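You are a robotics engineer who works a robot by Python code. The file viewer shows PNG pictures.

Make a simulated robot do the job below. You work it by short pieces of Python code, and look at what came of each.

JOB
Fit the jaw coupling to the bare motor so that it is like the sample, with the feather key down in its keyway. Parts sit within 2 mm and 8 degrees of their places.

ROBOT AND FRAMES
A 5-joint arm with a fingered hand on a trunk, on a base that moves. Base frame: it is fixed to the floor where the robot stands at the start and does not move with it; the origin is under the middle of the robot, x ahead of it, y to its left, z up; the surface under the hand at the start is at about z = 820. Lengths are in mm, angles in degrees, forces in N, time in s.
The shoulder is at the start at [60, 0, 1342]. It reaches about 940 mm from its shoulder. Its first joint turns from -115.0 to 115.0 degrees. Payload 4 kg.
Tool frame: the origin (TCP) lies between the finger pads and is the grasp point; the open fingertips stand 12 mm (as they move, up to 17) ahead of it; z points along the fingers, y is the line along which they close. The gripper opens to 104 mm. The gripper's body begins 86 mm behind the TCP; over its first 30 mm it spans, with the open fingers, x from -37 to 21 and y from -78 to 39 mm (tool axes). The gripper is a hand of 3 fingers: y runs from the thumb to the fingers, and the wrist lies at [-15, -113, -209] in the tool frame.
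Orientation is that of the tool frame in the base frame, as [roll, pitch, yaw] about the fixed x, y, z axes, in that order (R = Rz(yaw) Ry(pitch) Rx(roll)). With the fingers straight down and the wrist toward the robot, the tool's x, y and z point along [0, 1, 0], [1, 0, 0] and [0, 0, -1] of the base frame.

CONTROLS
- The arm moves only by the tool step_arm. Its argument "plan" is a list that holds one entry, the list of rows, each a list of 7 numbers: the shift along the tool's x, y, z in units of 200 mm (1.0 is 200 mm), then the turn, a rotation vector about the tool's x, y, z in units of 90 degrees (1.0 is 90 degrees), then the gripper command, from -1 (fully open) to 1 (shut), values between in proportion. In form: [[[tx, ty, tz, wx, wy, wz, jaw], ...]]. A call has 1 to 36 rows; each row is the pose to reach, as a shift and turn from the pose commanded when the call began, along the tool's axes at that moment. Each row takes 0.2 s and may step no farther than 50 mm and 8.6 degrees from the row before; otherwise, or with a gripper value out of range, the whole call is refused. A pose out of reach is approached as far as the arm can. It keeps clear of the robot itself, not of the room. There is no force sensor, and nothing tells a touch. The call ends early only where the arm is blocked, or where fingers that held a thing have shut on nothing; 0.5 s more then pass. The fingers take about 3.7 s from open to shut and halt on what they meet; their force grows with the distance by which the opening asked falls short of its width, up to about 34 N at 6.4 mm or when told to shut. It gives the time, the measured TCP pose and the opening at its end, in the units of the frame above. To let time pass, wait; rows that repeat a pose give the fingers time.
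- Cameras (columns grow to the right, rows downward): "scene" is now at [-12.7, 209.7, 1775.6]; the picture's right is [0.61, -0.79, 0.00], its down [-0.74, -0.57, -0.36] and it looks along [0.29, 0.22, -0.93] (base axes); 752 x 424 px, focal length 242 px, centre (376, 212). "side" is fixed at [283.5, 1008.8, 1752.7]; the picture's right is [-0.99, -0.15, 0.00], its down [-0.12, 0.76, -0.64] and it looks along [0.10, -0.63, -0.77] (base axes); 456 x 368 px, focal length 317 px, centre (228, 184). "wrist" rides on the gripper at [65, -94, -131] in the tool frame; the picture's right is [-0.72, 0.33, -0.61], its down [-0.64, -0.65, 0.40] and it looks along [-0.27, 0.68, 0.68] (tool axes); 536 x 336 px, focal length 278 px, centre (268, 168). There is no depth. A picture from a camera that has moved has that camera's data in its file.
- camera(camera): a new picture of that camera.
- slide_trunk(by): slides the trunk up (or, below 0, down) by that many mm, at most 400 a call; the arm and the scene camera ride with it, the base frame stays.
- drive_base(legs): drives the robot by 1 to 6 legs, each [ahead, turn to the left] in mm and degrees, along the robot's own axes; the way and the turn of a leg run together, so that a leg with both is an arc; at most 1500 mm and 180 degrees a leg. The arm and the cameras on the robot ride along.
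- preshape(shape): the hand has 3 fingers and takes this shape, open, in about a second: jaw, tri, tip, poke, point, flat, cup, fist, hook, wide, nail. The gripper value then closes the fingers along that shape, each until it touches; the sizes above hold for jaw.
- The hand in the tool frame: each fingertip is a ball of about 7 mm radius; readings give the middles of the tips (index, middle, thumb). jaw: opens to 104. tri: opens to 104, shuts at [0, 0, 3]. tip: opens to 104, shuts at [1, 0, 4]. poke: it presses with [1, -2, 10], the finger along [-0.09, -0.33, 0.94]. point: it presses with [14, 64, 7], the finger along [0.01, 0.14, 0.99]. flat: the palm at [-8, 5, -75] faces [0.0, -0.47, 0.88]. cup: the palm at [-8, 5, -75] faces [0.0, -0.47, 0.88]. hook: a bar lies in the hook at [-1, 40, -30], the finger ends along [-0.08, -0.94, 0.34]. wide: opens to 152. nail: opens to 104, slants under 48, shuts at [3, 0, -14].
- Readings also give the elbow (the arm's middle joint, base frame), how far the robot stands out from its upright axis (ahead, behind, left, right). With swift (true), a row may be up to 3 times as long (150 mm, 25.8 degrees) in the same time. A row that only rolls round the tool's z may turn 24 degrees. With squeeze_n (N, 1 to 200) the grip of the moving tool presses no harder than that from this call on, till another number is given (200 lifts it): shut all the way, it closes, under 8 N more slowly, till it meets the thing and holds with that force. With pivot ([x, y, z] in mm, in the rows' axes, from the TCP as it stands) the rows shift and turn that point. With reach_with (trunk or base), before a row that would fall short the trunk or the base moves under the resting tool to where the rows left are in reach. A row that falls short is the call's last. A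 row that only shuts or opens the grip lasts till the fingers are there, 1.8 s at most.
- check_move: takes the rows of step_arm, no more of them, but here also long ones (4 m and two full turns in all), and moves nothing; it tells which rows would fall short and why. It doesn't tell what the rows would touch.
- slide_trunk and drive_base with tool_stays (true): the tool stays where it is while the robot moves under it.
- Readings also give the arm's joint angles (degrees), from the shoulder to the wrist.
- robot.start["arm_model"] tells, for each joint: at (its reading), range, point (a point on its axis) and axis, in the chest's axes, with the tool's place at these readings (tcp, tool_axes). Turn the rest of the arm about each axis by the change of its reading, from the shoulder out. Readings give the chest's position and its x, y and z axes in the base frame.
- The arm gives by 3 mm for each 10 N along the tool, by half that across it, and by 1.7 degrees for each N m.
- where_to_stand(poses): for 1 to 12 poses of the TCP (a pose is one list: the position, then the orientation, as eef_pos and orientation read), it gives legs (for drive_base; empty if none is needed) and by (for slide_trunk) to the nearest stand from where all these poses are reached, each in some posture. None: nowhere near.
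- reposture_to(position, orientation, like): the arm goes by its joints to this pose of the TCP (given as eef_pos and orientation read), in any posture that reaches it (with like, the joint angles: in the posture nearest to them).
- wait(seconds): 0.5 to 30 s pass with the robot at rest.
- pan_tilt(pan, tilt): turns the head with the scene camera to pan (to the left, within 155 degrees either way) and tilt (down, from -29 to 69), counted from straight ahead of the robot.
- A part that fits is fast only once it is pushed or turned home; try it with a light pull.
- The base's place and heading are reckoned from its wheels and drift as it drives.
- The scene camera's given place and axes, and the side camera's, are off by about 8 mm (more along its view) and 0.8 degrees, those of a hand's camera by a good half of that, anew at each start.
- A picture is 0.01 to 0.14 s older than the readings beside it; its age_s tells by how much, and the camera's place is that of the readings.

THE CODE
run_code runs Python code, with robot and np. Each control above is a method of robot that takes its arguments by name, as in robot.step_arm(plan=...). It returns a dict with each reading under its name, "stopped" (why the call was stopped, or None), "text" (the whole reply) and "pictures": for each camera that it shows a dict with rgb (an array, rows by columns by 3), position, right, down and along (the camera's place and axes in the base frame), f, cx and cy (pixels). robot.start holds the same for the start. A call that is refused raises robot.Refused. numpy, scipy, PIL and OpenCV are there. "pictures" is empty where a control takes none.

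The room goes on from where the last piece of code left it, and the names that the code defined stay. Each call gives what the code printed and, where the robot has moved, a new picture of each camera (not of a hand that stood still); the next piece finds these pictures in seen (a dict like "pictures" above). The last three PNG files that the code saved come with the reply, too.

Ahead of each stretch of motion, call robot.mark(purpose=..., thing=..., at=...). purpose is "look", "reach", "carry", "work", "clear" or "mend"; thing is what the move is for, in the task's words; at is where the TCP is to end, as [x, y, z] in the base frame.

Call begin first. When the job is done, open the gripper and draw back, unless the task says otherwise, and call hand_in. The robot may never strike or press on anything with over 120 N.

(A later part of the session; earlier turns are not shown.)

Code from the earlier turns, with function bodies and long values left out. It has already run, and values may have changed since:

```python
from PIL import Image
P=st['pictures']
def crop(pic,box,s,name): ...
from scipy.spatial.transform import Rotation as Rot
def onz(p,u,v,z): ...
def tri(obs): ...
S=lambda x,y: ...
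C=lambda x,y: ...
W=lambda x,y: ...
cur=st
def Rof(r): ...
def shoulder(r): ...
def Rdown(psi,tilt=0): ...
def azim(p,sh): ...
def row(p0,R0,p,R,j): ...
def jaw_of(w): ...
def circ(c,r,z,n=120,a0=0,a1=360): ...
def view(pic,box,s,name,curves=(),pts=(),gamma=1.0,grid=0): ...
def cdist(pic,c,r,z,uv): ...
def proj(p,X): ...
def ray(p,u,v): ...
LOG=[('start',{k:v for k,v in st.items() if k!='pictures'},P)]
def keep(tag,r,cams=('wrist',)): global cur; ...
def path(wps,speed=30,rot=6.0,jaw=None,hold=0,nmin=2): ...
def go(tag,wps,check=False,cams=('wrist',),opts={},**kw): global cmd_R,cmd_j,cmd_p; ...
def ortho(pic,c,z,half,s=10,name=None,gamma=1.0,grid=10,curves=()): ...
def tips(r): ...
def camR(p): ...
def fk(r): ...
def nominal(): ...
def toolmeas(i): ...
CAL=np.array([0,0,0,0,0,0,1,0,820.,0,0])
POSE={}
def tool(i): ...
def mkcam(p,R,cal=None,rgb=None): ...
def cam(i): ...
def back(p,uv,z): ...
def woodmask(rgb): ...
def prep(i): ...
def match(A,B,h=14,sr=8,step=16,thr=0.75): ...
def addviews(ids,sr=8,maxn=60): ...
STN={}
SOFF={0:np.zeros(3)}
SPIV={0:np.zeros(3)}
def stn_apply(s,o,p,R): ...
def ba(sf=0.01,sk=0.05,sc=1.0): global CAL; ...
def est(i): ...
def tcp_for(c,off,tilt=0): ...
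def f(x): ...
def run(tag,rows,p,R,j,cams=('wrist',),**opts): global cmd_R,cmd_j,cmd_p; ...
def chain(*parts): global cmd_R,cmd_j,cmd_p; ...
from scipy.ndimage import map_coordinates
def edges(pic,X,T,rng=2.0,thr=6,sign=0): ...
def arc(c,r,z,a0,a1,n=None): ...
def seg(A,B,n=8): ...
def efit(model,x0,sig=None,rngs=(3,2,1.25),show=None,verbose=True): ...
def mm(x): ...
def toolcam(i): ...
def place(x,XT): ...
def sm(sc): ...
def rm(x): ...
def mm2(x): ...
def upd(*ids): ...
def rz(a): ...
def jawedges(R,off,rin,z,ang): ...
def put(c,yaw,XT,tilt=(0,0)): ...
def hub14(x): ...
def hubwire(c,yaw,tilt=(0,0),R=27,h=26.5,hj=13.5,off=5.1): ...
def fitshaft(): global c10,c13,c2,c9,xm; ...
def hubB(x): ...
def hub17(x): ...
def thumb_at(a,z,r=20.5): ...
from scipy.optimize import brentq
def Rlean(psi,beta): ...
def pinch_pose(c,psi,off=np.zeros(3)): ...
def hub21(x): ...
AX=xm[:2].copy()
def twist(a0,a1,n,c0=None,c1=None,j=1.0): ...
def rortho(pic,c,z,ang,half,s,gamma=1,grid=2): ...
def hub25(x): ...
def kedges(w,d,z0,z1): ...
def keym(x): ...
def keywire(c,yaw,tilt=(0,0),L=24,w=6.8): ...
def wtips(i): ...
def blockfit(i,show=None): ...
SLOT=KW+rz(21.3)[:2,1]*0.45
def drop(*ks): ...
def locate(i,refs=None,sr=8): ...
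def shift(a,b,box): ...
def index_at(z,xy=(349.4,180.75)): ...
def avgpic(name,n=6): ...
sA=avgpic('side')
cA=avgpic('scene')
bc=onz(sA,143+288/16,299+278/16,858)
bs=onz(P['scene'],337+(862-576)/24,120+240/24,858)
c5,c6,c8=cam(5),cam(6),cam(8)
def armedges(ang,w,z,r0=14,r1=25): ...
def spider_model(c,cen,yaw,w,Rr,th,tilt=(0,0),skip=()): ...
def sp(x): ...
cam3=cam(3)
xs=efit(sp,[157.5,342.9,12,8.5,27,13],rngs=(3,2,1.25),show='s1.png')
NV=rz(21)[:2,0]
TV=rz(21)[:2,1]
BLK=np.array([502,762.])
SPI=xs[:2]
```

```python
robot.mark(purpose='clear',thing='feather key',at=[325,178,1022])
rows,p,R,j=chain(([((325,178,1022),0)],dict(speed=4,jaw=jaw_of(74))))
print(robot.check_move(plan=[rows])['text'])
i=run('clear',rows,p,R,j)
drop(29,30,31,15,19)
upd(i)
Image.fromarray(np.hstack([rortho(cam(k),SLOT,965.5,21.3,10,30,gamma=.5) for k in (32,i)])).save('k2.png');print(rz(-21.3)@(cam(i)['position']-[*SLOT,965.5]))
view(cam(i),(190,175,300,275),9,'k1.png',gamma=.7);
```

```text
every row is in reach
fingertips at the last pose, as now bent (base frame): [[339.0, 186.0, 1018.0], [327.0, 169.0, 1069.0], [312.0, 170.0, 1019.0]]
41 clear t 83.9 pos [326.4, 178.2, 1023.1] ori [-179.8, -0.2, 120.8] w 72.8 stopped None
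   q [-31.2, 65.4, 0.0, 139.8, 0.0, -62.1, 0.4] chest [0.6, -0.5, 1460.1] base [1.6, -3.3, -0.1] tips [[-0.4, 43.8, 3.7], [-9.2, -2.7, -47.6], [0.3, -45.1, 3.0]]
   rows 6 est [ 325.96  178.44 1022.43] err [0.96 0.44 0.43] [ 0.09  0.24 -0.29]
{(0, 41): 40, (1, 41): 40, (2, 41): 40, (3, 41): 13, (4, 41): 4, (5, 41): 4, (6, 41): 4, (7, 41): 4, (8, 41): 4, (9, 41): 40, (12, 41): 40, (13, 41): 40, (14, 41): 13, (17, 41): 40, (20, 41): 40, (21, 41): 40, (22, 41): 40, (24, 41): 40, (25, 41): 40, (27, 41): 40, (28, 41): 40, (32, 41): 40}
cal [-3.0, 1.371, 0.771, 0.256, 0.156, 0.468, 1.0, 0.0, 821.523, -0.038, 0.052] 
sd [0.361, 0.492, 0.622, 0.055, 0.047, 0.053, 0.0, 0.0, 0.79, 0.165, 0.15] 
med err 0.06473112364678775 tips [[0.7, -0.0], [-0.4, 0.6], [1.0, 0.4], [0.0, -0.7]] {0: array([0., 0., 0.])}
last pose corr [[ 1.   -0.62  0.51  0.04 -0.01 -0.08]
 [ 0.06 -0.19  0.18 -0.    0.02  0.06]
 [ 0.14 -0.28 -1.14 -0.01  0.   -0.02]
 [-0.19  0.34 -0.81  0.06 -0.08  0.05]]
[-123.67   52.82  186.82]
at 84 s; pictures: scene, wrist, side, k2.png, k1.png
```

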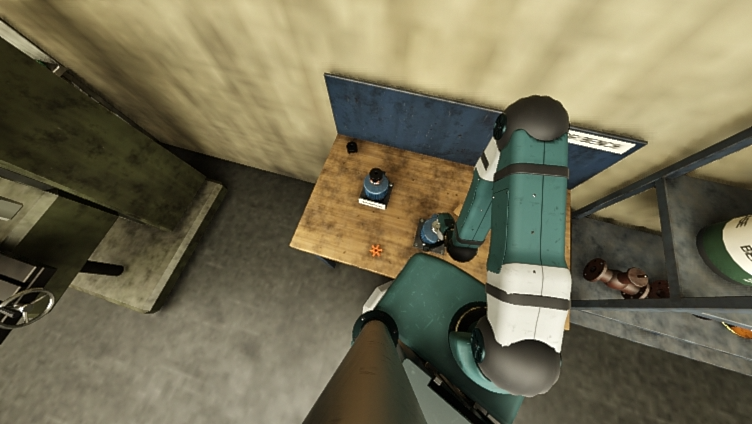

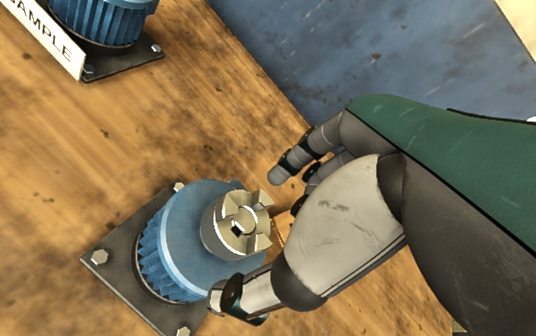

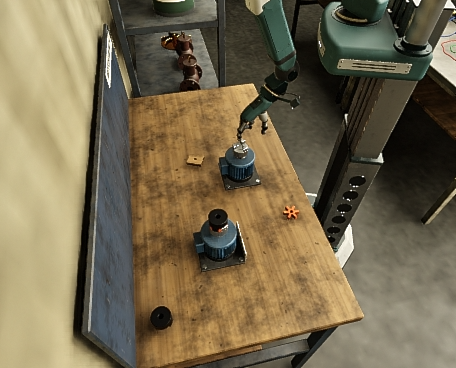

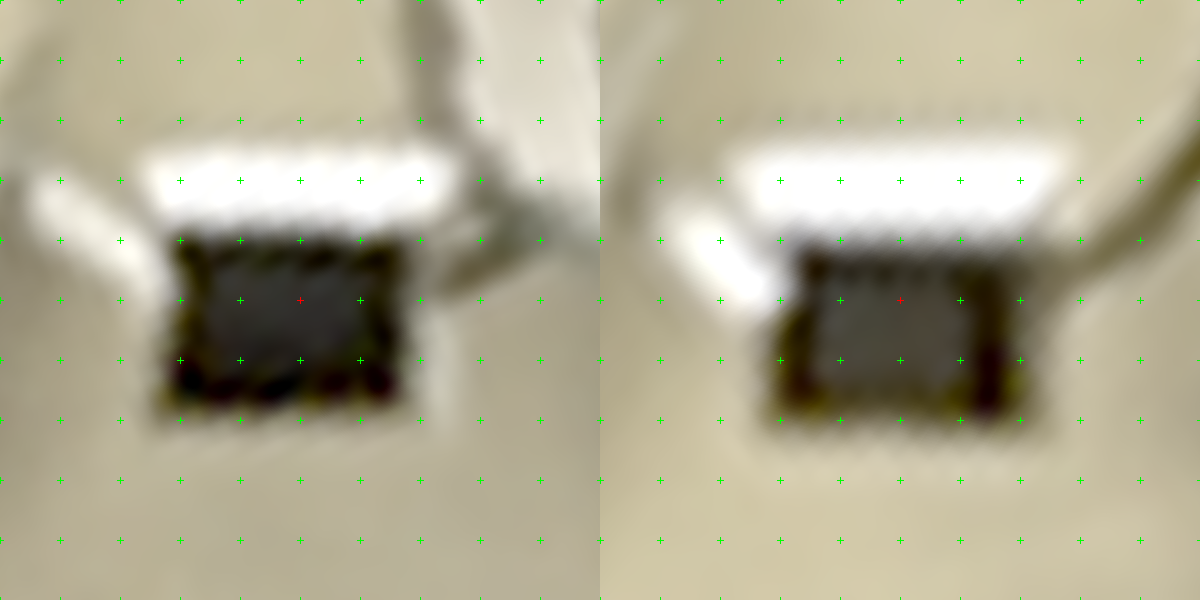

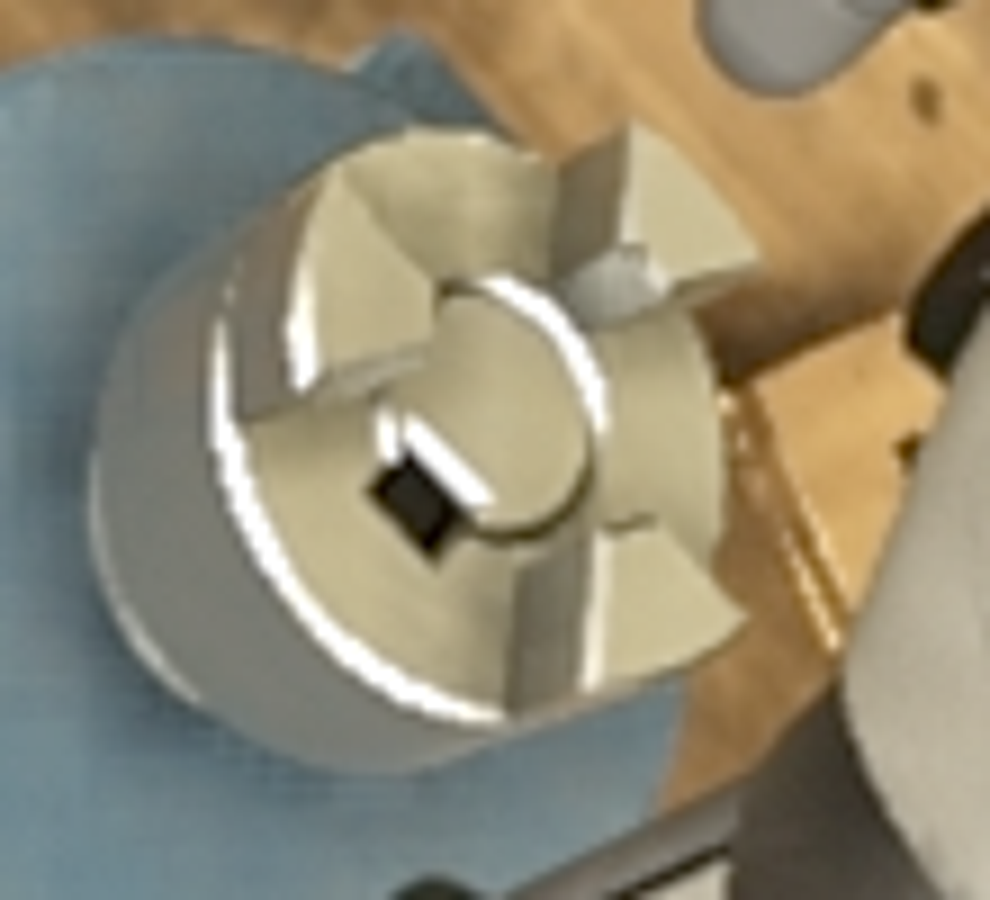

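```python
c25=cam(41);HUB=efit(lambda x:[hub25(x)[n] for n in (0,1,2,3,4)],[*AX,940.4,201],sig=[9,9,.3,9])
robot.mark(purpose='reach',thing='spider',at=[158,345,832])
r=robot.drive_base(legs=[[0,115],[140,0],[131,-32]]);keep('drive',r,('wrist','side','scene'));print(r['text'])
```

```text
fit [359.62 184.27 940.4  200.49] sd [0.29 0.1  0.29 0.36] med px 0.12469016805545863
42 drive t 91.6 pos [-176.9, 617.9, 1021.1] ori [179.9, -0.1, -159.5] w 72.8 stopped None
   q [-31.1, 65.4, 0.0, 139.7, 0.0, -62.1, 0.2] chest [-62.4, 264.3, 1460.4] base [-59.5, 265.1, 79.6] tips [[-0.4, 43.8, 3.7], [-9.1, -4.3, -46.6], [0.3, -45.1, 3.0]]
time_s: 91.6
eef_pos: [-176.9, 617.9, 1021.1]
orientation: [179.9, -0.1, -159.5]
gripper_width: 72.8
shape: tip
fingertips: [[-0.4, 43.8, 3.7], [-9.1, -4.3, -46.6], [0.3, -45.1, 3.0]]
joint angles: [-31.1, 65.4, 0.0, 139.7, 0.0, -62.1, 0.2]
elbow: [-165.9, 627.6, 1567.4]
trunk travel left (down, up): [-974.0, 16.0]
robot x, y, heading: [-59.5, 265.1, 79.6]
stands out: [418.0, 286.0, 326.0, 326.0]
chest position: [-62.4, 264.3, 1460.4]
chest axes: [[0.1841, 0.9829, 0.0005], [-0.9829, 0.1841, -0.0005], [-0.0005, -0.0004, 1.0]]
head pan, tilt: [37.7, 68.8]
at 92 s; pictures: scene, wrist, side
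```

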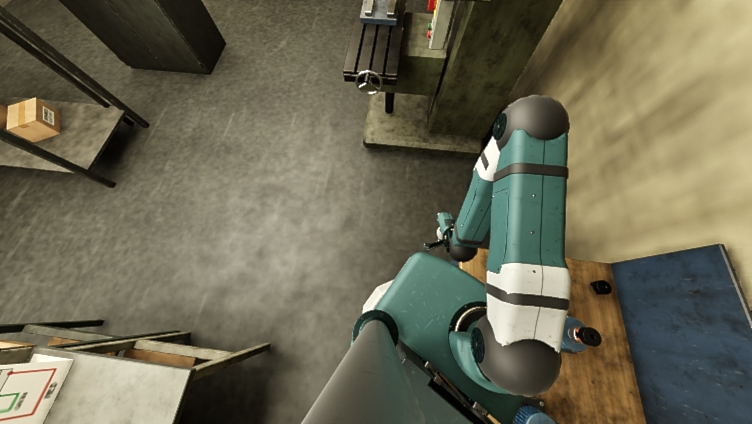

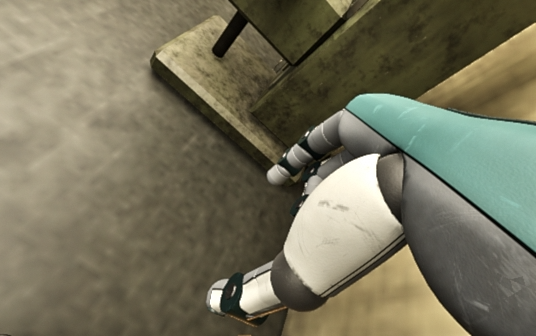

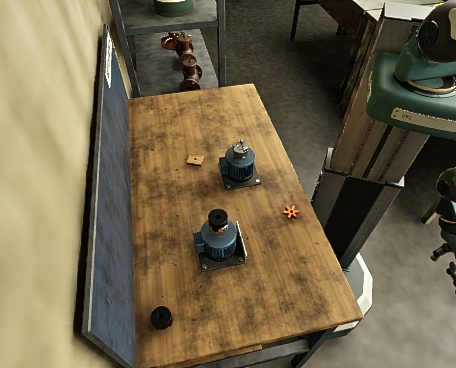

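```python
station=1;SOFF[1]=np.zeros(3);SPIV[1]=np.array([160.,345,0]);STN[42]=1
SH=shoulder(cur);print(SH)
cmd_p=est(42)-[0,0,0.4];cmd_R=Rdown(azim(cmd_p,SH));print(cmd_p,azim(cmd_p,SH),Rot.from_matrix(toolmeas(42)[1]@cmd_R.T).as_rotvec(degrees=True))
def polar(a,r,z): return np.array([SH[0]+r*np.cos(np.radians(a)),SH[1]+r*np.sin(np.radians(a)),z])
OFF=np.array([0,-0.4,3.2])
ph,Rh,b=pinch_pose([156,343,898],12.6,OFF);print(ph,b)
rows,p,R,j=chain(([(polar(88,292,1005),0),(polar(62,262,985),0),(polar(35,232,950),0),(ph,Rh)],dict(speed=34,rot=6.8)))
t=robot.check_move(plan=[rows])['text'];print(len(rows),t)
assert 'every row is in reach' in t
i=run('over spider',rows,p,R,j)
Image.fromarray(np.hstack([ortho(cam(k),SPI,821.5,120,3,grid=20) for k in (3,i)])).save('k1.png')
```

```text
[ -51.35  323.27 1460.43]
[-177.47  618.02 1021.8 ] 110.48343456384536 [-0.01  0.09 -0.  ]
[156.31 343.47 901.18] -6.975001722712355
20 every row is in reach
fingertips at the last pose, as now bent (base frame): [[199.0, 351.0, 897.0], [153.0, 338.0, 949.0], [112.0, 332.0, 898.0]]
43 over spider t 96.0 pos [158.1, 343.3, 900.6] ori [-179.7, 6.9, 102.7] w 72.8 stopped None
   q [76.0, 97.7, 0.0, 129.7, 0.0, -84.7, -11.5] chest [-61.7, 263.3, 1460.5] base [-59.5, 265.1, 79.6] tips [[-0.4, 43.8, 3.7], [-9.1, -4.3, -46.6], [0.3, -45.1, 3.0]]
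   rows 20 est [157.3  343.1  900.95] err [ 0.99 -0.36 -0.23] [-0.02  0.23  0.11]
at 96 s; pictures: scene, wrist, side, k1.png
```

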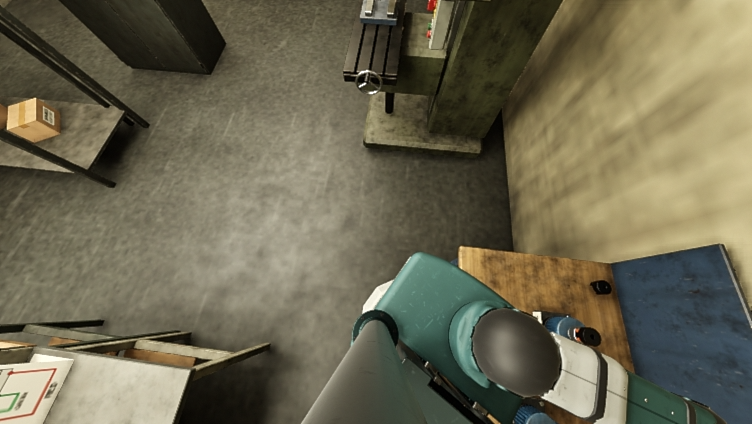

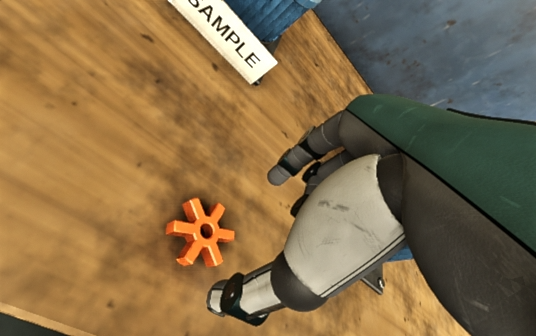

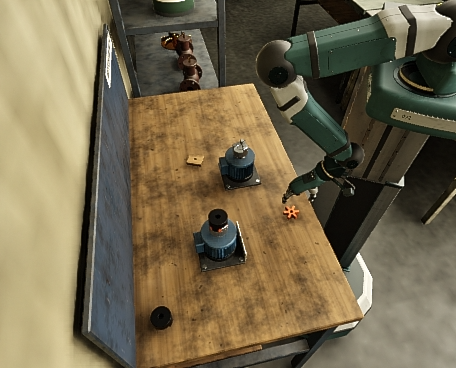

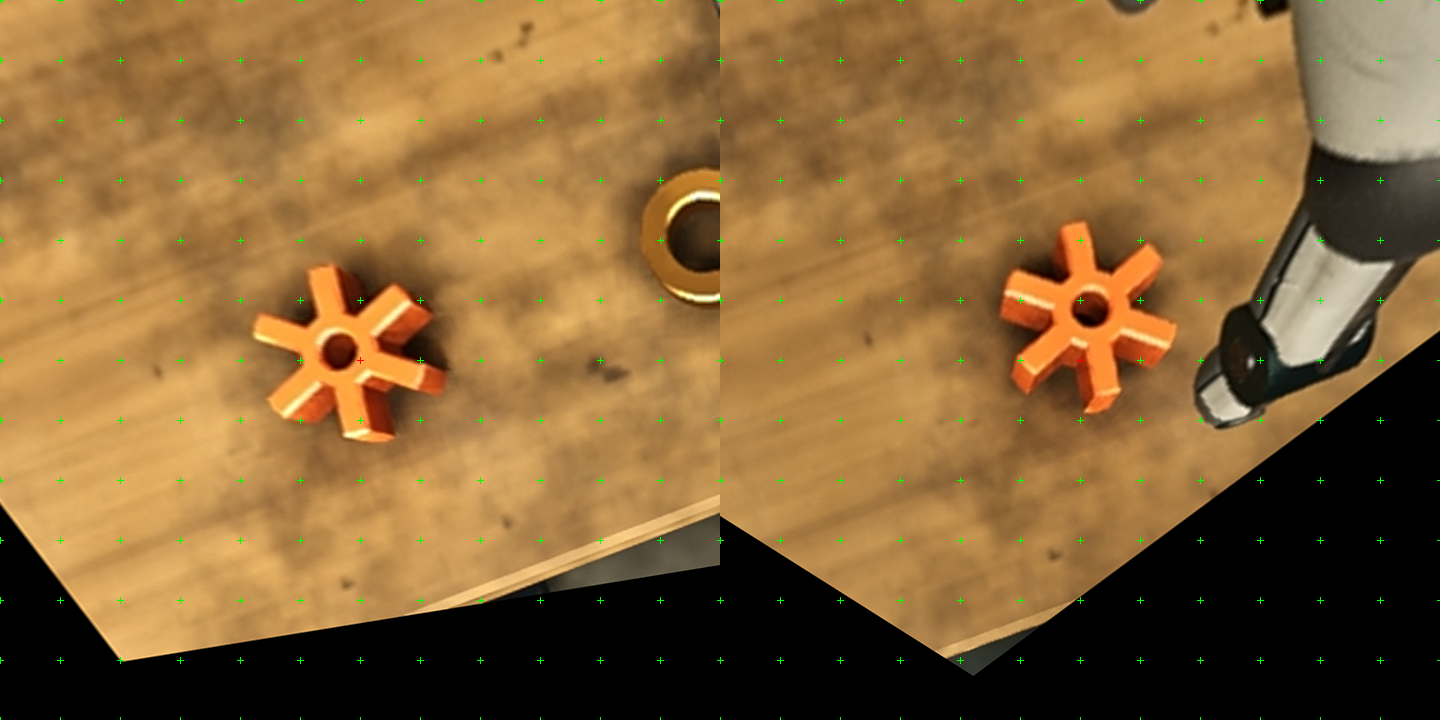

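```python
SOFF[1]=np.array([-10.,-4,0]);POSE[43]=stn_apply(1,SOFF[1],*toolmeas(43))
upd(43);upd(43)
def m2o(X):
    o=SOFF[station];X=np.r_[X,0][:3];return SPIV[station]+rz(-o[2])@(X-[o[0],o[1],0]-SPIV[station])
c43,cam3,c5,c8=cam(43),cam(3),cam(5),cam(8)
def sp(x): return sum([spider_model(c,np.array([x[0],x[1],CAL[8]]),*x[2:6]) for c in (c8,c43)],[])
xs=efit(sp,[157.5,343.5,12.6,8,27,13],rngs=(3,2,1.25),show='s1.png')
c25=cam(41);HUB=efit(lambda x:[hub25(x)[n] for n in (0,1,2,3,4)],[*AX,940.4,201],sig=[9,9,.3,9])
so=m2o(xs[:2]);ho=m2o(HUB[:2]);print(so,ho)
print(pinch_pose([*so[:2],829],xs[2]-SOFF[1][2],OFF)[2],pinch_pose([*ho[:2],975],HUB[3]-210-SOFF[1][2],OFF)[2])
```

```text
{(0, 43): 25, (1, 43): 18, (2, 43): 39, (3, 43): 40, (4, 43): 40, (5, 43): 40, (6, 43): 40, (7, 43): 40, (8, 43): 40, (9, 43): 29, (12, 43): 27, (13, 43): 4, (17, 43): 28, (20, 43): 25, (21, 43): 21, (22, 43): 28, (24, 43): 28, (25, 43): 28, (27, 43): 28, (32, 43): 20, (41, 43): 33}
cal [-2.979, 1.371, 0.808, 0.238, 0.152, 0.453, 1.0, 0.0, 821.554, -0.098, 0.054] 
sd [0.349, 0.481, 0.62, 0.053, 0.044, 0.052, 0.0, 0.0, 0.783, 0.156, 0.138] 
med err 0.06621308116900415 tips [[0.7, -0.1], [-0.4, 0.5], [1.1, 0.4], [0.1, -0.8]] {0: array([0., 0., 0.]), 1: array([-9.6 , -2.54,  0.89])}
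last pose corr [[ 0.02 -0.25  0.21 -0.01  0.01  0.07]
 [ 0.16 -0.24 -1.13 -0.01  0.   -0.02]
 [-0.22  0.37 -0.83  0.05 -0.08  0.05]
 [-0.01 -0.    0.73 -0.02  0.05  0.  ]]
{(0, 43): 26, (1, 43): 20, (2, 43): 38, (3, 43): 40, (4, 43): 40, (5, 43): 40, (6, 43): 40, (7, 43): 40, (8, 43): 40, (9, 43): 29, (12, 43): 27, (13, 43): 5, (17, 43): 27, (20, 43): 25, (21, 43): 21, (22, 43): 29, (24, 43): 29, (25, 43): 27, (27, 43): 27, (32, 43): 29, (41, 43): 33}
cal [-3.016, 1.379, 0.798, 0.24, 0.149, 0.455, 1.0, 0.0, 821.56, -0.08, 0.065] 
sd [0.348, 0.48, 0.619, 0.053, 0.044, 0.051, 0.0, 0.0, 0.783, 0.155, 0.134] 
med err 0.06586929791889486 tips [[0.7, -0.1], [-0.4, 0.5], [1.0, 0.4], [0.0, -0.8]] {0: array([0., 0., 0.]), 1: array([-9.55, -2.53,  0.89])}
last pose corr [[ 0.02 -0.22  0.22 -0.01  0.01  0.07]
 [ 0.15 -0.25 -1.11 -0.02  0.   -0.02]
 [-0.24  0.35 -0.83  0.05 -0.09  0.05]
 [-0.01 -0.    0.65 -0.01  0.04  0.  ]]
Traceback (most recent call last):
  File "code68", line 8, in <module>
    xs=efit(sp,[157.5,343.5,12.6,8,27,13],rngs=(3,2,1.25),show='s1.png')
  File "code21", line 25, in efit
    s=least_squares(f,x,loss='soft_l1',f_scale=1.0);x=s.x
  File "code21", line 24, in f
    def f(x): return np.concatenate([((proj(m[0],m[1])-e[0])*e[1]).sum(1)[e[2]]/0.3 for m,e in zip(model(x),E)]+[(x-x0)/sig])
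                                       ~~~~~~~~~~~~~~~^~~~~
ValueError: operands could not be broadcast together with shapes (4,2) (7,2)
at 96 s; pictures: none, as the robot has not moved
```

```python
def spider_model(c,cen,yaw,w,Rr,th,ref,tilt=(0,0),skip=()):
    out=[];v=rz(-ref[1])@(c['position']-ref[0])
    for k in range(6):
        a=60*k;Q=rz(a);u=Q.T@v
        if k in skip: continue
        if u[1]<-12: out.append(armedges(a,w,th)[0])
        if u[1]>12: out.append(armedges(a,w,th)[1])
        if u[0]<10: out.append(seg(Q@[Rr,-2.5,th],Q@[Rr,2.5,th],4))
    return [(c,*put(cen,yaw,e,tilt)) for e in out]
ref=(np.array([157.5,343.5,821]),12.6)
def sp(x): return sum([spider_model(c,np.array([x[0],x[1],CAL[8]]),*x[2:6],ref) for c in (c8,c43)],[])
xs=efit(sp,[157.5,343.5,12.6,8,27,13],rngs=(3,2,1.25),show='s1.png')
c25=cam(41);HUB=efit(lambda x:[hub25(x)[n] for n in (0,1,2,3,4)],[*AX,940.4,201],sig=[9,9,.3,9])
so=m2o(xs[:2]);ho=m2o(HUB[:2]);print(so,ho)
print(pinch_pose([*so[:2],829],xs[2]-SOFF[1][2],OFF)[2],pinch_pose([*ho[:2],975],HUB[3]-210-SOFF[1][2],OFF)[2])
```

```text
fit [157.57 342.34  12.32   7.8   26.92  13.31] sd [0.06 0.04 0.1  0.22 0.13 0.2 ] med px 0.1341843384522765
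fit [359.53 184.21 940.4  200.47] sd [0.29 0.1  0.29 0.36] med px 0.12463169739962766
[167.11 344.76   0.  ] [366.6  183.51   0.  ]
-6.056543322955678 -6.873817548551675
at 96 s; pictures: s1.png
```

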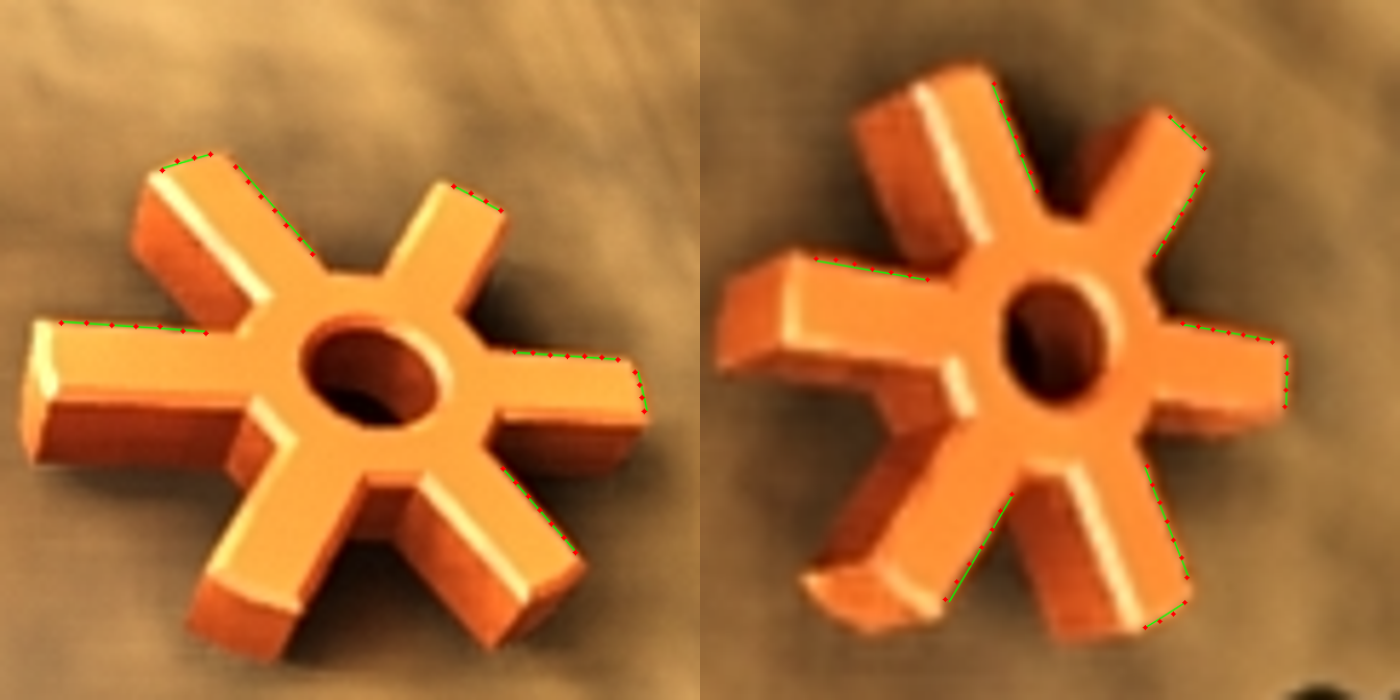

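```python
cmd_p=(cmd_p+2*m2o(tool(43)[0]))/3
OFF=np.array([-0.2,-0.6,3.0])
pg,Rg,b=pinch_pose([*so[:2],830.5],xs[2]-SOFF[1][2]+0.5,OFF);print(pg,b)
robot.mark(purpose='reach',thing='spider',at=pg.round(1).tolist())
rows,p,R,j=chain(([(pg+[0,0,24],Rg),(pg+[0,0,15],Rg)],dict(speed=14)))
i=run('near spider',rows,p,R,j)
locate(i);print(wtips(i))
def spiderwire(c,yaw,th=13.3,tilt=(0,0)):
    X=np.vstack([np.array([[11.3,-4,th],[27,-4,th],[27,4,th],[11.3,4,th]])@rz(60*k).T for k in range(6)]);X=np.vstack([X,X[:1]]);return [put(c,yaw,(X,X),tilt)[0]]
view(cam(i),(170,150,330,320),6,'k1.png',spiderwire([*xs[:2],CAL[8]],xs[2]));
```

```text
[167.59 345.41 833.46] -6.338162303553684
44 near spider t 97.3 pos [166.3, 343.9, 846.6] ori [-179.6, 6.6, 102.1] w 72.8 stopped None
   q [76.0, 104.1, 0.0, 118.9, 0.0, -80.1, -10.9] chest [-61.7, 263.3, 1460.5] base [-59.5, 265.1, 79.6] tips [[-0.4, 43.8, 3.7], [-9.1, -4.3, -46.6], [0.3, -45.1, 3.0]]
   rows 5 est [165.67 343.83 847.1 ] err [-1.92 -1.58 -1.36] [-0.36  0.35  0.21]
locate 44 14 [-8.24 -0.58 -0.01 -0.02  0.01  0.32] tcp [157.48 343.61 847.09]
[[200.4  352.24 843.13]
 [154.42 339.19 894.46]
 [113.43 333.83 844.42]]
at 97 s; pictures: scene, wrist, side, k1.png
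```

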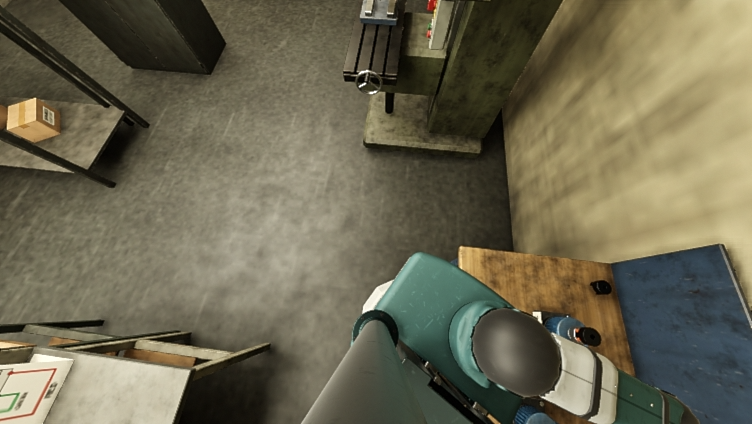

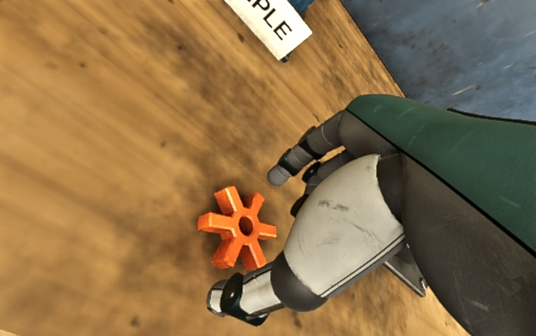

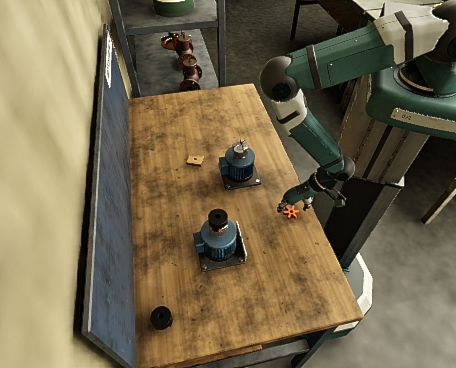

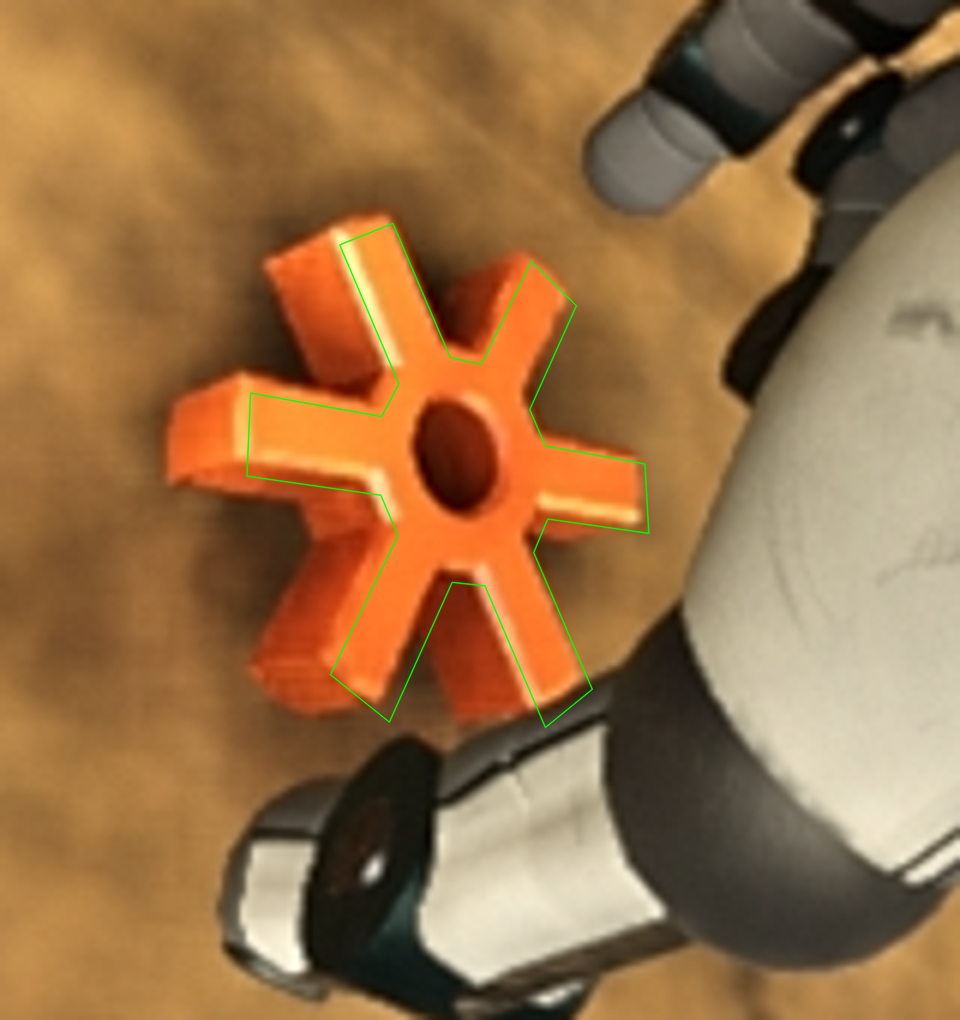

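```python
def tool(i): return POSE.get(i) or stn_apply(STN.get(i,0),SOFF[STN.get(i,0)],*toolmeas(i))
POSE.pop(44);p_,R_=locate(44);print(wtips(44))
d=m2o(p_)-cmd_p;print(d);assert np.abs(d).max()<3
cmd_p=cmd_p+0.8*d
rows,p,R,j=chain(([(pg,Rg)],dict(speed=5,jaw=jaw_of(66))))
rows.append(rows[-1][:6]+[1.0])
i=run('pinch spider',rows,p,R,1.0,squeeze_n=7)
locate(i);print(wtips(i))
view(cam(i),(180,150,330,300),6,'k1.png',spiderwire([*xs[:2],CAL[8]],xs[2]));
```

```text
locate 44 385 [0.79 0.5  0.62 0.05 0.03 0.05] tcp [156.98 342.25 847.72]
[[199.8  351.35 843.76]
 [153.98 337.74 895.09]
 [113.03 332.   845.05]]
[-1.07 -0.73 -0.73]
45 pinch spider t 100.1 pos [166.7, 344.3, 833.6] ori [-179.6, 6.6, 102.1] w 49.5 stopped None
   q [75.9, 105.8, 0.0, 116.3, 0.0, -79.2, -10.8] chest [-61.7, 263.3, 1460.5] base [-59.5, 265.1, 79.6] tips [[0.4, 30.9, 4.3], [-9.6, -4.4, -51.8], [-0.7, -34.4, 2.9]]
   rows 5 est [166.64 344.19 833.93] err [-0.95 -1.22  0.47] [-0.28  0.33  0.16]
locate 45 339 [0.85 0.69 1.14 0.07 0.04 0.16] tcp [158.07 342.74 834.87]
[[188.15 349.68 830.33]
 [155.   338.22 887.45]
 [124.79 333.92 832.32]]
at 100 s; pictures: scene, wrist, side, k1.png
```

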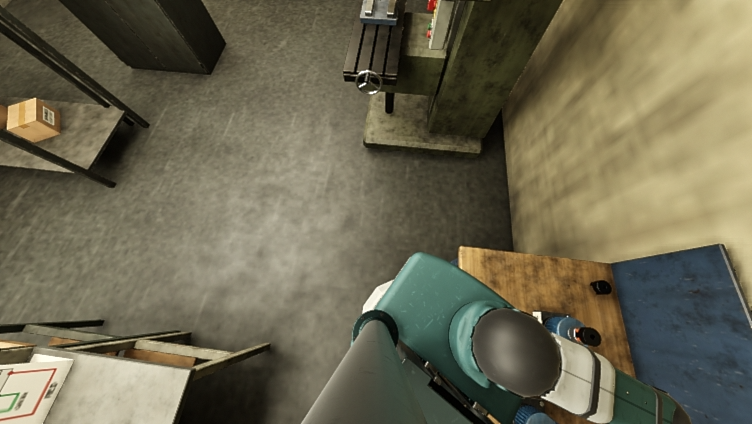

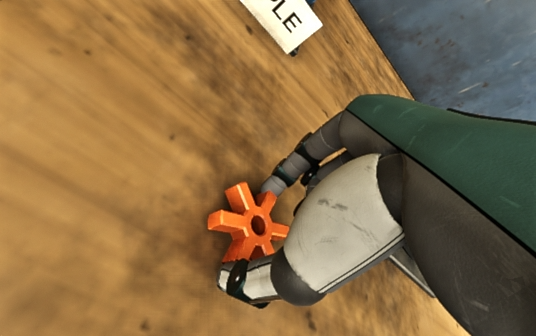

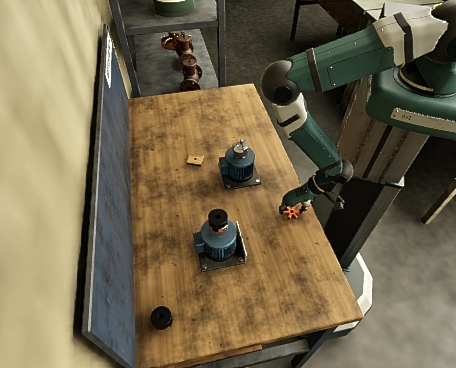

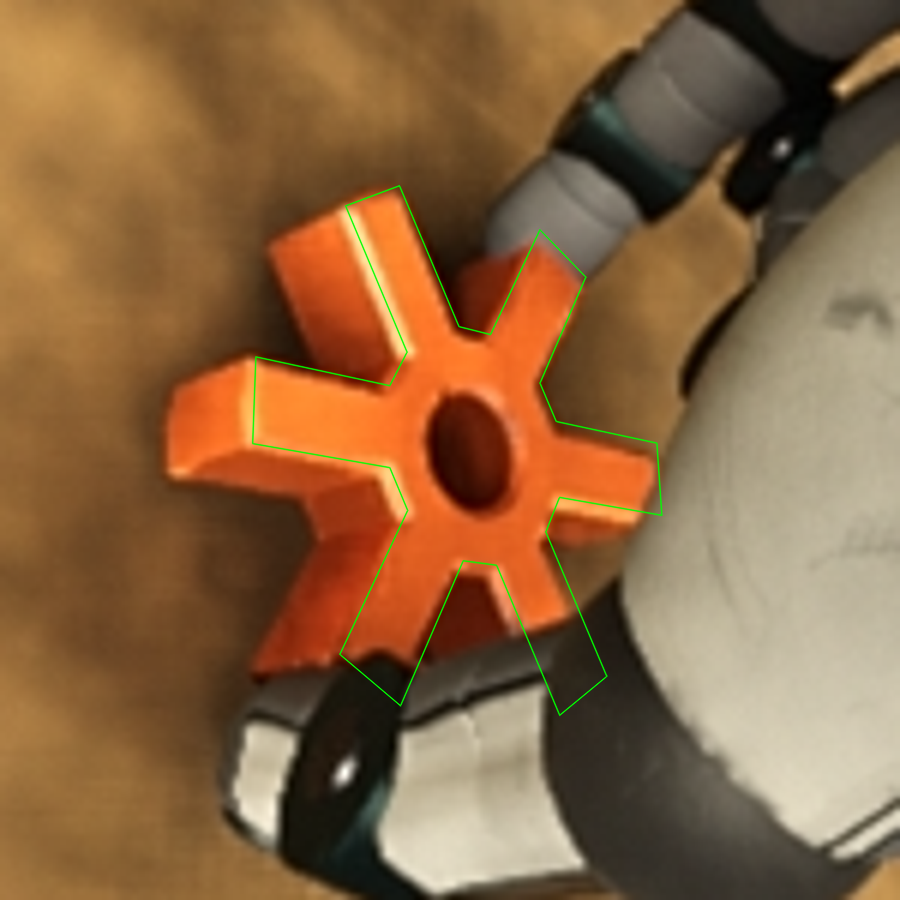

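```python
SW,SR,ST=xs[3:6]
def spider_held(c,x):
    L=[armedges(0,SW,ST)[1],armedges(60,SW,ST)[1],armedges(120,SW,ST)[1],armedges(300,SW,ST)[0],armedges(180,SW,ST,13,20)[0],armedges(240,SW,ST,13,19)[0],
       seg([SR,-2.5,ST],[SR,2.5,ST],4),seg(rz(60)@[SR,-2.5,ST],rz(60)@[SR,2.5,ST],4),
       armedges(60,x[6],0,17,25)[0],armedges(120,x[6],0,17,25)[0],armedges(180,x[6],0,15,24)[1],seg(rz(120)@[SR,-2,0],rz(120)@[SR,2,0],4)]
    return [(c,*put(x[:3],x[3],e,x[4:6])) for e in L]
c45=cam(45)
x45=efit(lambda x:spider_held(c45,x),[156.3,342,CAL[8],10.7,0,0,7.8],sig=[9,9,.05,9,.05,.05,2],show='s1.png')
p_,R_=tool(45);SPT=R_.T@(x45[:3]-p_);print(SPT)
def psi_of(R): return np.degrees(np.arctan2(R[1,1],R[0,1]))
dy=x45[3]-psi_of(R_);print('yaw in hand',dy)
psi=HUB[3]-210-SOFF[1][2]-dy
ph,Rh,b=pinch_pose([*ho[:2],997],psi-1.0,SPT);print(psi,ph,b)
robot.mark(purpose='carry',thing='spider',at=(ph-[0,0,30]).round(1).tolist())
def lean_at(p,beta):
    ps=brentq(lambda a:pinch_pose(p,a)[2]-beta,azim(p,SH)-40,azim(p,SH)+40);return pinch_pose(p,ps)[:2]
rows,p,R,j=chain(([(cmd_p+[0,0,16],cmd_R)],dict(speed=8)),([lean_at([195,325,945],-6.5),lean_at([275,255,1015],-7),lean_at([345,200,1020],-7.3),(ph,Rh)],dict(speed=25)))
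t=robot.check_move(plan=[rows])['text'];print(len(rows),t)
assert 'every row is in reach' in t
i=run('spider over hub',rows,p,R,j)
upd(i)
view(cam(i),(150,150,330,310),6,'k1.png',hubwire(HUB[:3],HUB[3],h=26)+spiderwire(tool(i)[0]+tool(i)[1]@SPT,psi_of(tool(i)[1])+dy));
```

```text
fit [156.34 342.14 821.56  11.03   0.    -0.01   7.35] sd [0.07 0.06 0.05 0.12 0.05 0.05 0.12] med px 0.12319652727960823
[ 1.31 -1.73 13.26]
yaw in hand -2.1156079654182207
-8.304715108240359 [ 368.38  183.68 1010.32] -7.631741369205534
21 every row is in reach
fingertips at the last pose, as now bent (base frame): [[399.0, 177.0, 1006.0], [364.0, 182.0, 1063.0], [335.0, 188.0, 1007.0]]
46 spider over hub t 104.8 pos [369.5, 183.5, 1009.5] ori [-179.8, 7.6, 80.6] w 49.4 stopped None
   q [98.8, 64.0, 0.0, 120.9, 0.0, -42.4, -12.6] chest [-61.6, 263.3, 1460.5] base [-59.5, 265.1, 79.6] tips [[0.4, 30.9, 4.3], [-8.8, -2.1, -58.4], [-0.7, -34.4, 2.9]]
   rows 21 est [ 368.61  182.82 1009.9 ] err [ 0.23 -0.86 -0.42] [ 0.06  0.13 -0.07]
{(0, 46): 40, (1, 46): 40, (2, 46): 40, (9, 46): 40, (12, 46): 40, (13, 46): 40, (14, 46): 4, (17, 46): 40, (20, 46): 40, (21, 46): 40, (22, 46): 40, (24, 46): 40, (25, 46): 40, (27, 46): 40, (28, 46): 40, (32, 46): 40, (41, 46): 40}
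cal [-3.017, 1.346, 0.805, 0.245, 0.152, 0.451, 1.0, 0.0, 821.569, -0.088, 0.059] 
sd [0.345, 0.469, 0.614, 0.052, 0.043, 0.049, 0.0, 0.0, 0.757, 0.144, 0.119] 
med err 0.06666238863543023 tips [[0.7, -0.1], [-0.4, 0.5], [1.0, 0.3], [0.0, -0.8]] {0: array([0., 0., 0.]), 1: array([-9.61, -2.64,  0.98])}
last pose corr [[ 0.14 -0.24 -1.14 -0.01 -0.   -0.02]
 [-0.25  0.38 -0.88  0.06 -0.09  0.05]
 [ 0.06  0.06  0.63  0.    0.04 -0.08]
 [-0.07 -0.06  0.34 -0.06  0.    0.09]]
at 105 s; pictures: scene, wrist, side, s1.png, k1.png
```

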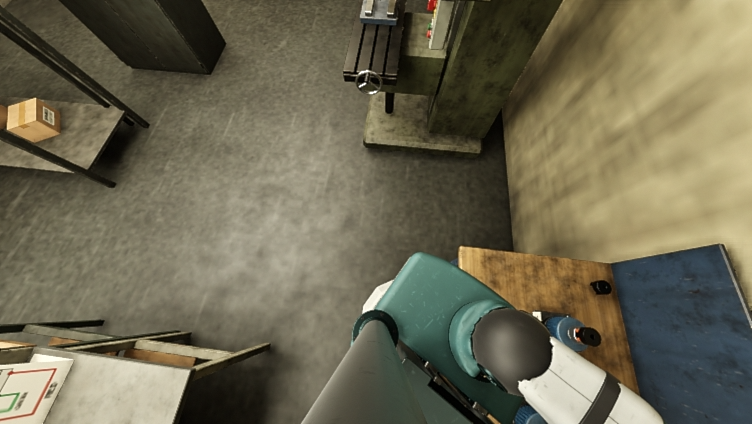

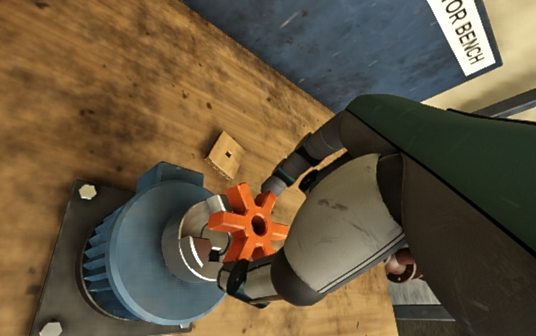

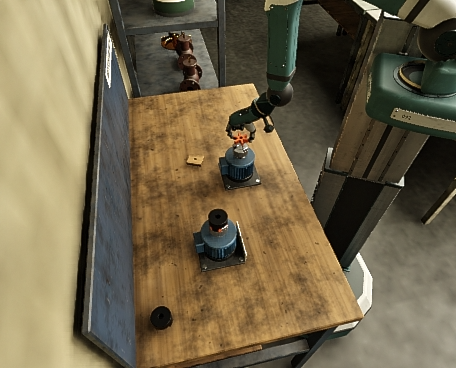

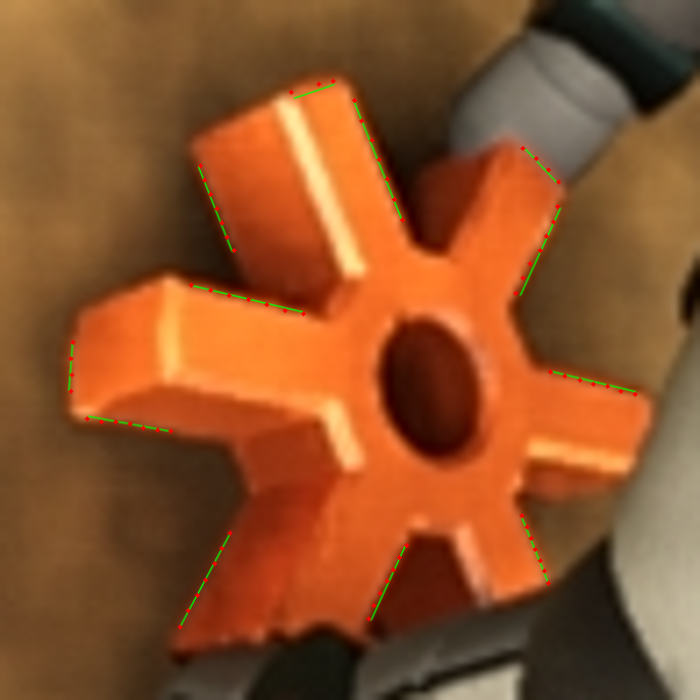

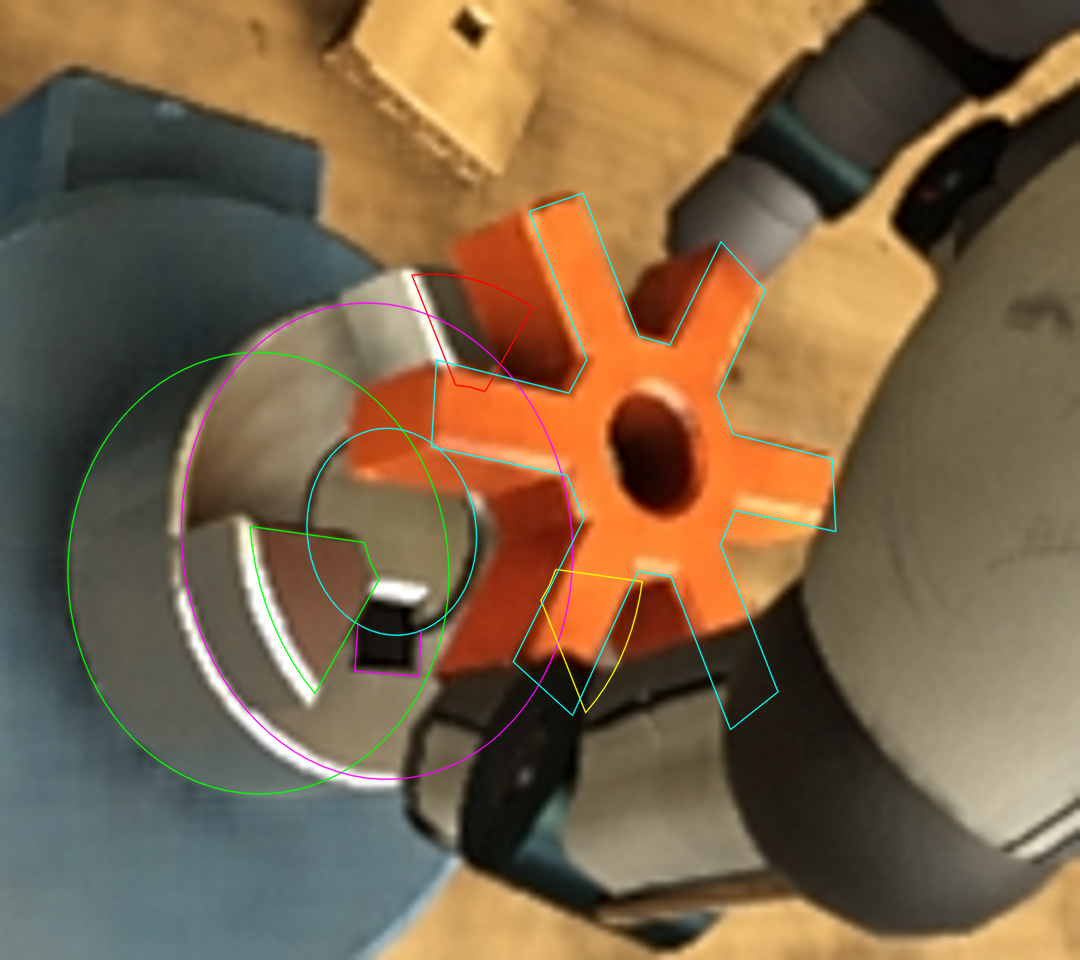

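```python
def spider_now(i):
    c=cam(i);p_,R_=tool(i);c0_=p_+R_@SPT
    return efit(lambda x:spider_held(c,x),[*c0_,psi_of(R_)+dy,0,0,7.35],sig=[9,9,.3,9,3,3,.01],rngs=(2,1.25))
x=spider_now(46);d=HUB[:2]-x[:2];print(d,HUB[3]-210-x[3])
assert np.abs(d).max()<3
cc=cmd_p+cmd_R@SPT+[*d,983.5-x[2]]
rows,p,R,j=chain(([pinch_pose(cc,psi-0.6,SPT)[:2]],dict(speed=4)))
i=run('spider near',rows,p,R,j)
locate(i);x=spider_now(i);print(HUB[:2]-x[:2],HUB[3]-210-x[3])
view(cam(i),(160,150,330,300),6,'k1.png',hubwire(HUB[:3],HUB[3],h=26));
```

```text
fit [360.66 183.54 996.41  -9.51  -0.82  -0.89   7.35] sd [0.24 0.29 0.35 0.23 0.4  0.28 0.01] med px 0.1846288828958996
[-1.12  0.67] -0.017231413501555437
47 spider near t 106.3 pos [367.2, 183.3, 997.1] ori [-179.8, 7.9, 81.1] w 49.4 stopped None
   q [98.8, 66.2, 0.0, 119.7, 0.0, -43.5, -13.1] chest [-61.6, 263.3, 1460.5] base [-59.5, 265.1, 79.6] tips [[0.4, 30.9, 4.3], [-8.8, -2.1, -58.4], [-0.7, -34.4, 2.9]]
   rows 5 est [366.35 182.65 997.31] err [-0.92 -1.76 -0.09] [ 0.02  0.18 -0.  ]
locate 47 1833 [-0.18  0.96  0.08 -0.03  0.03 -0.02] tcp [359.4  184.76 997.18]
fit [357.7  184.4  983.78  -9.33  -0.74  -0.83   7.35] sd [0.18 0.19 0.23 0.24 0.35 0.3  0.01] med px 0.11918120131991661
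[ 1.83 -0.19] -0.19948210137291333
at 106 s; pictures: scene, wrist, side, k1.png
```

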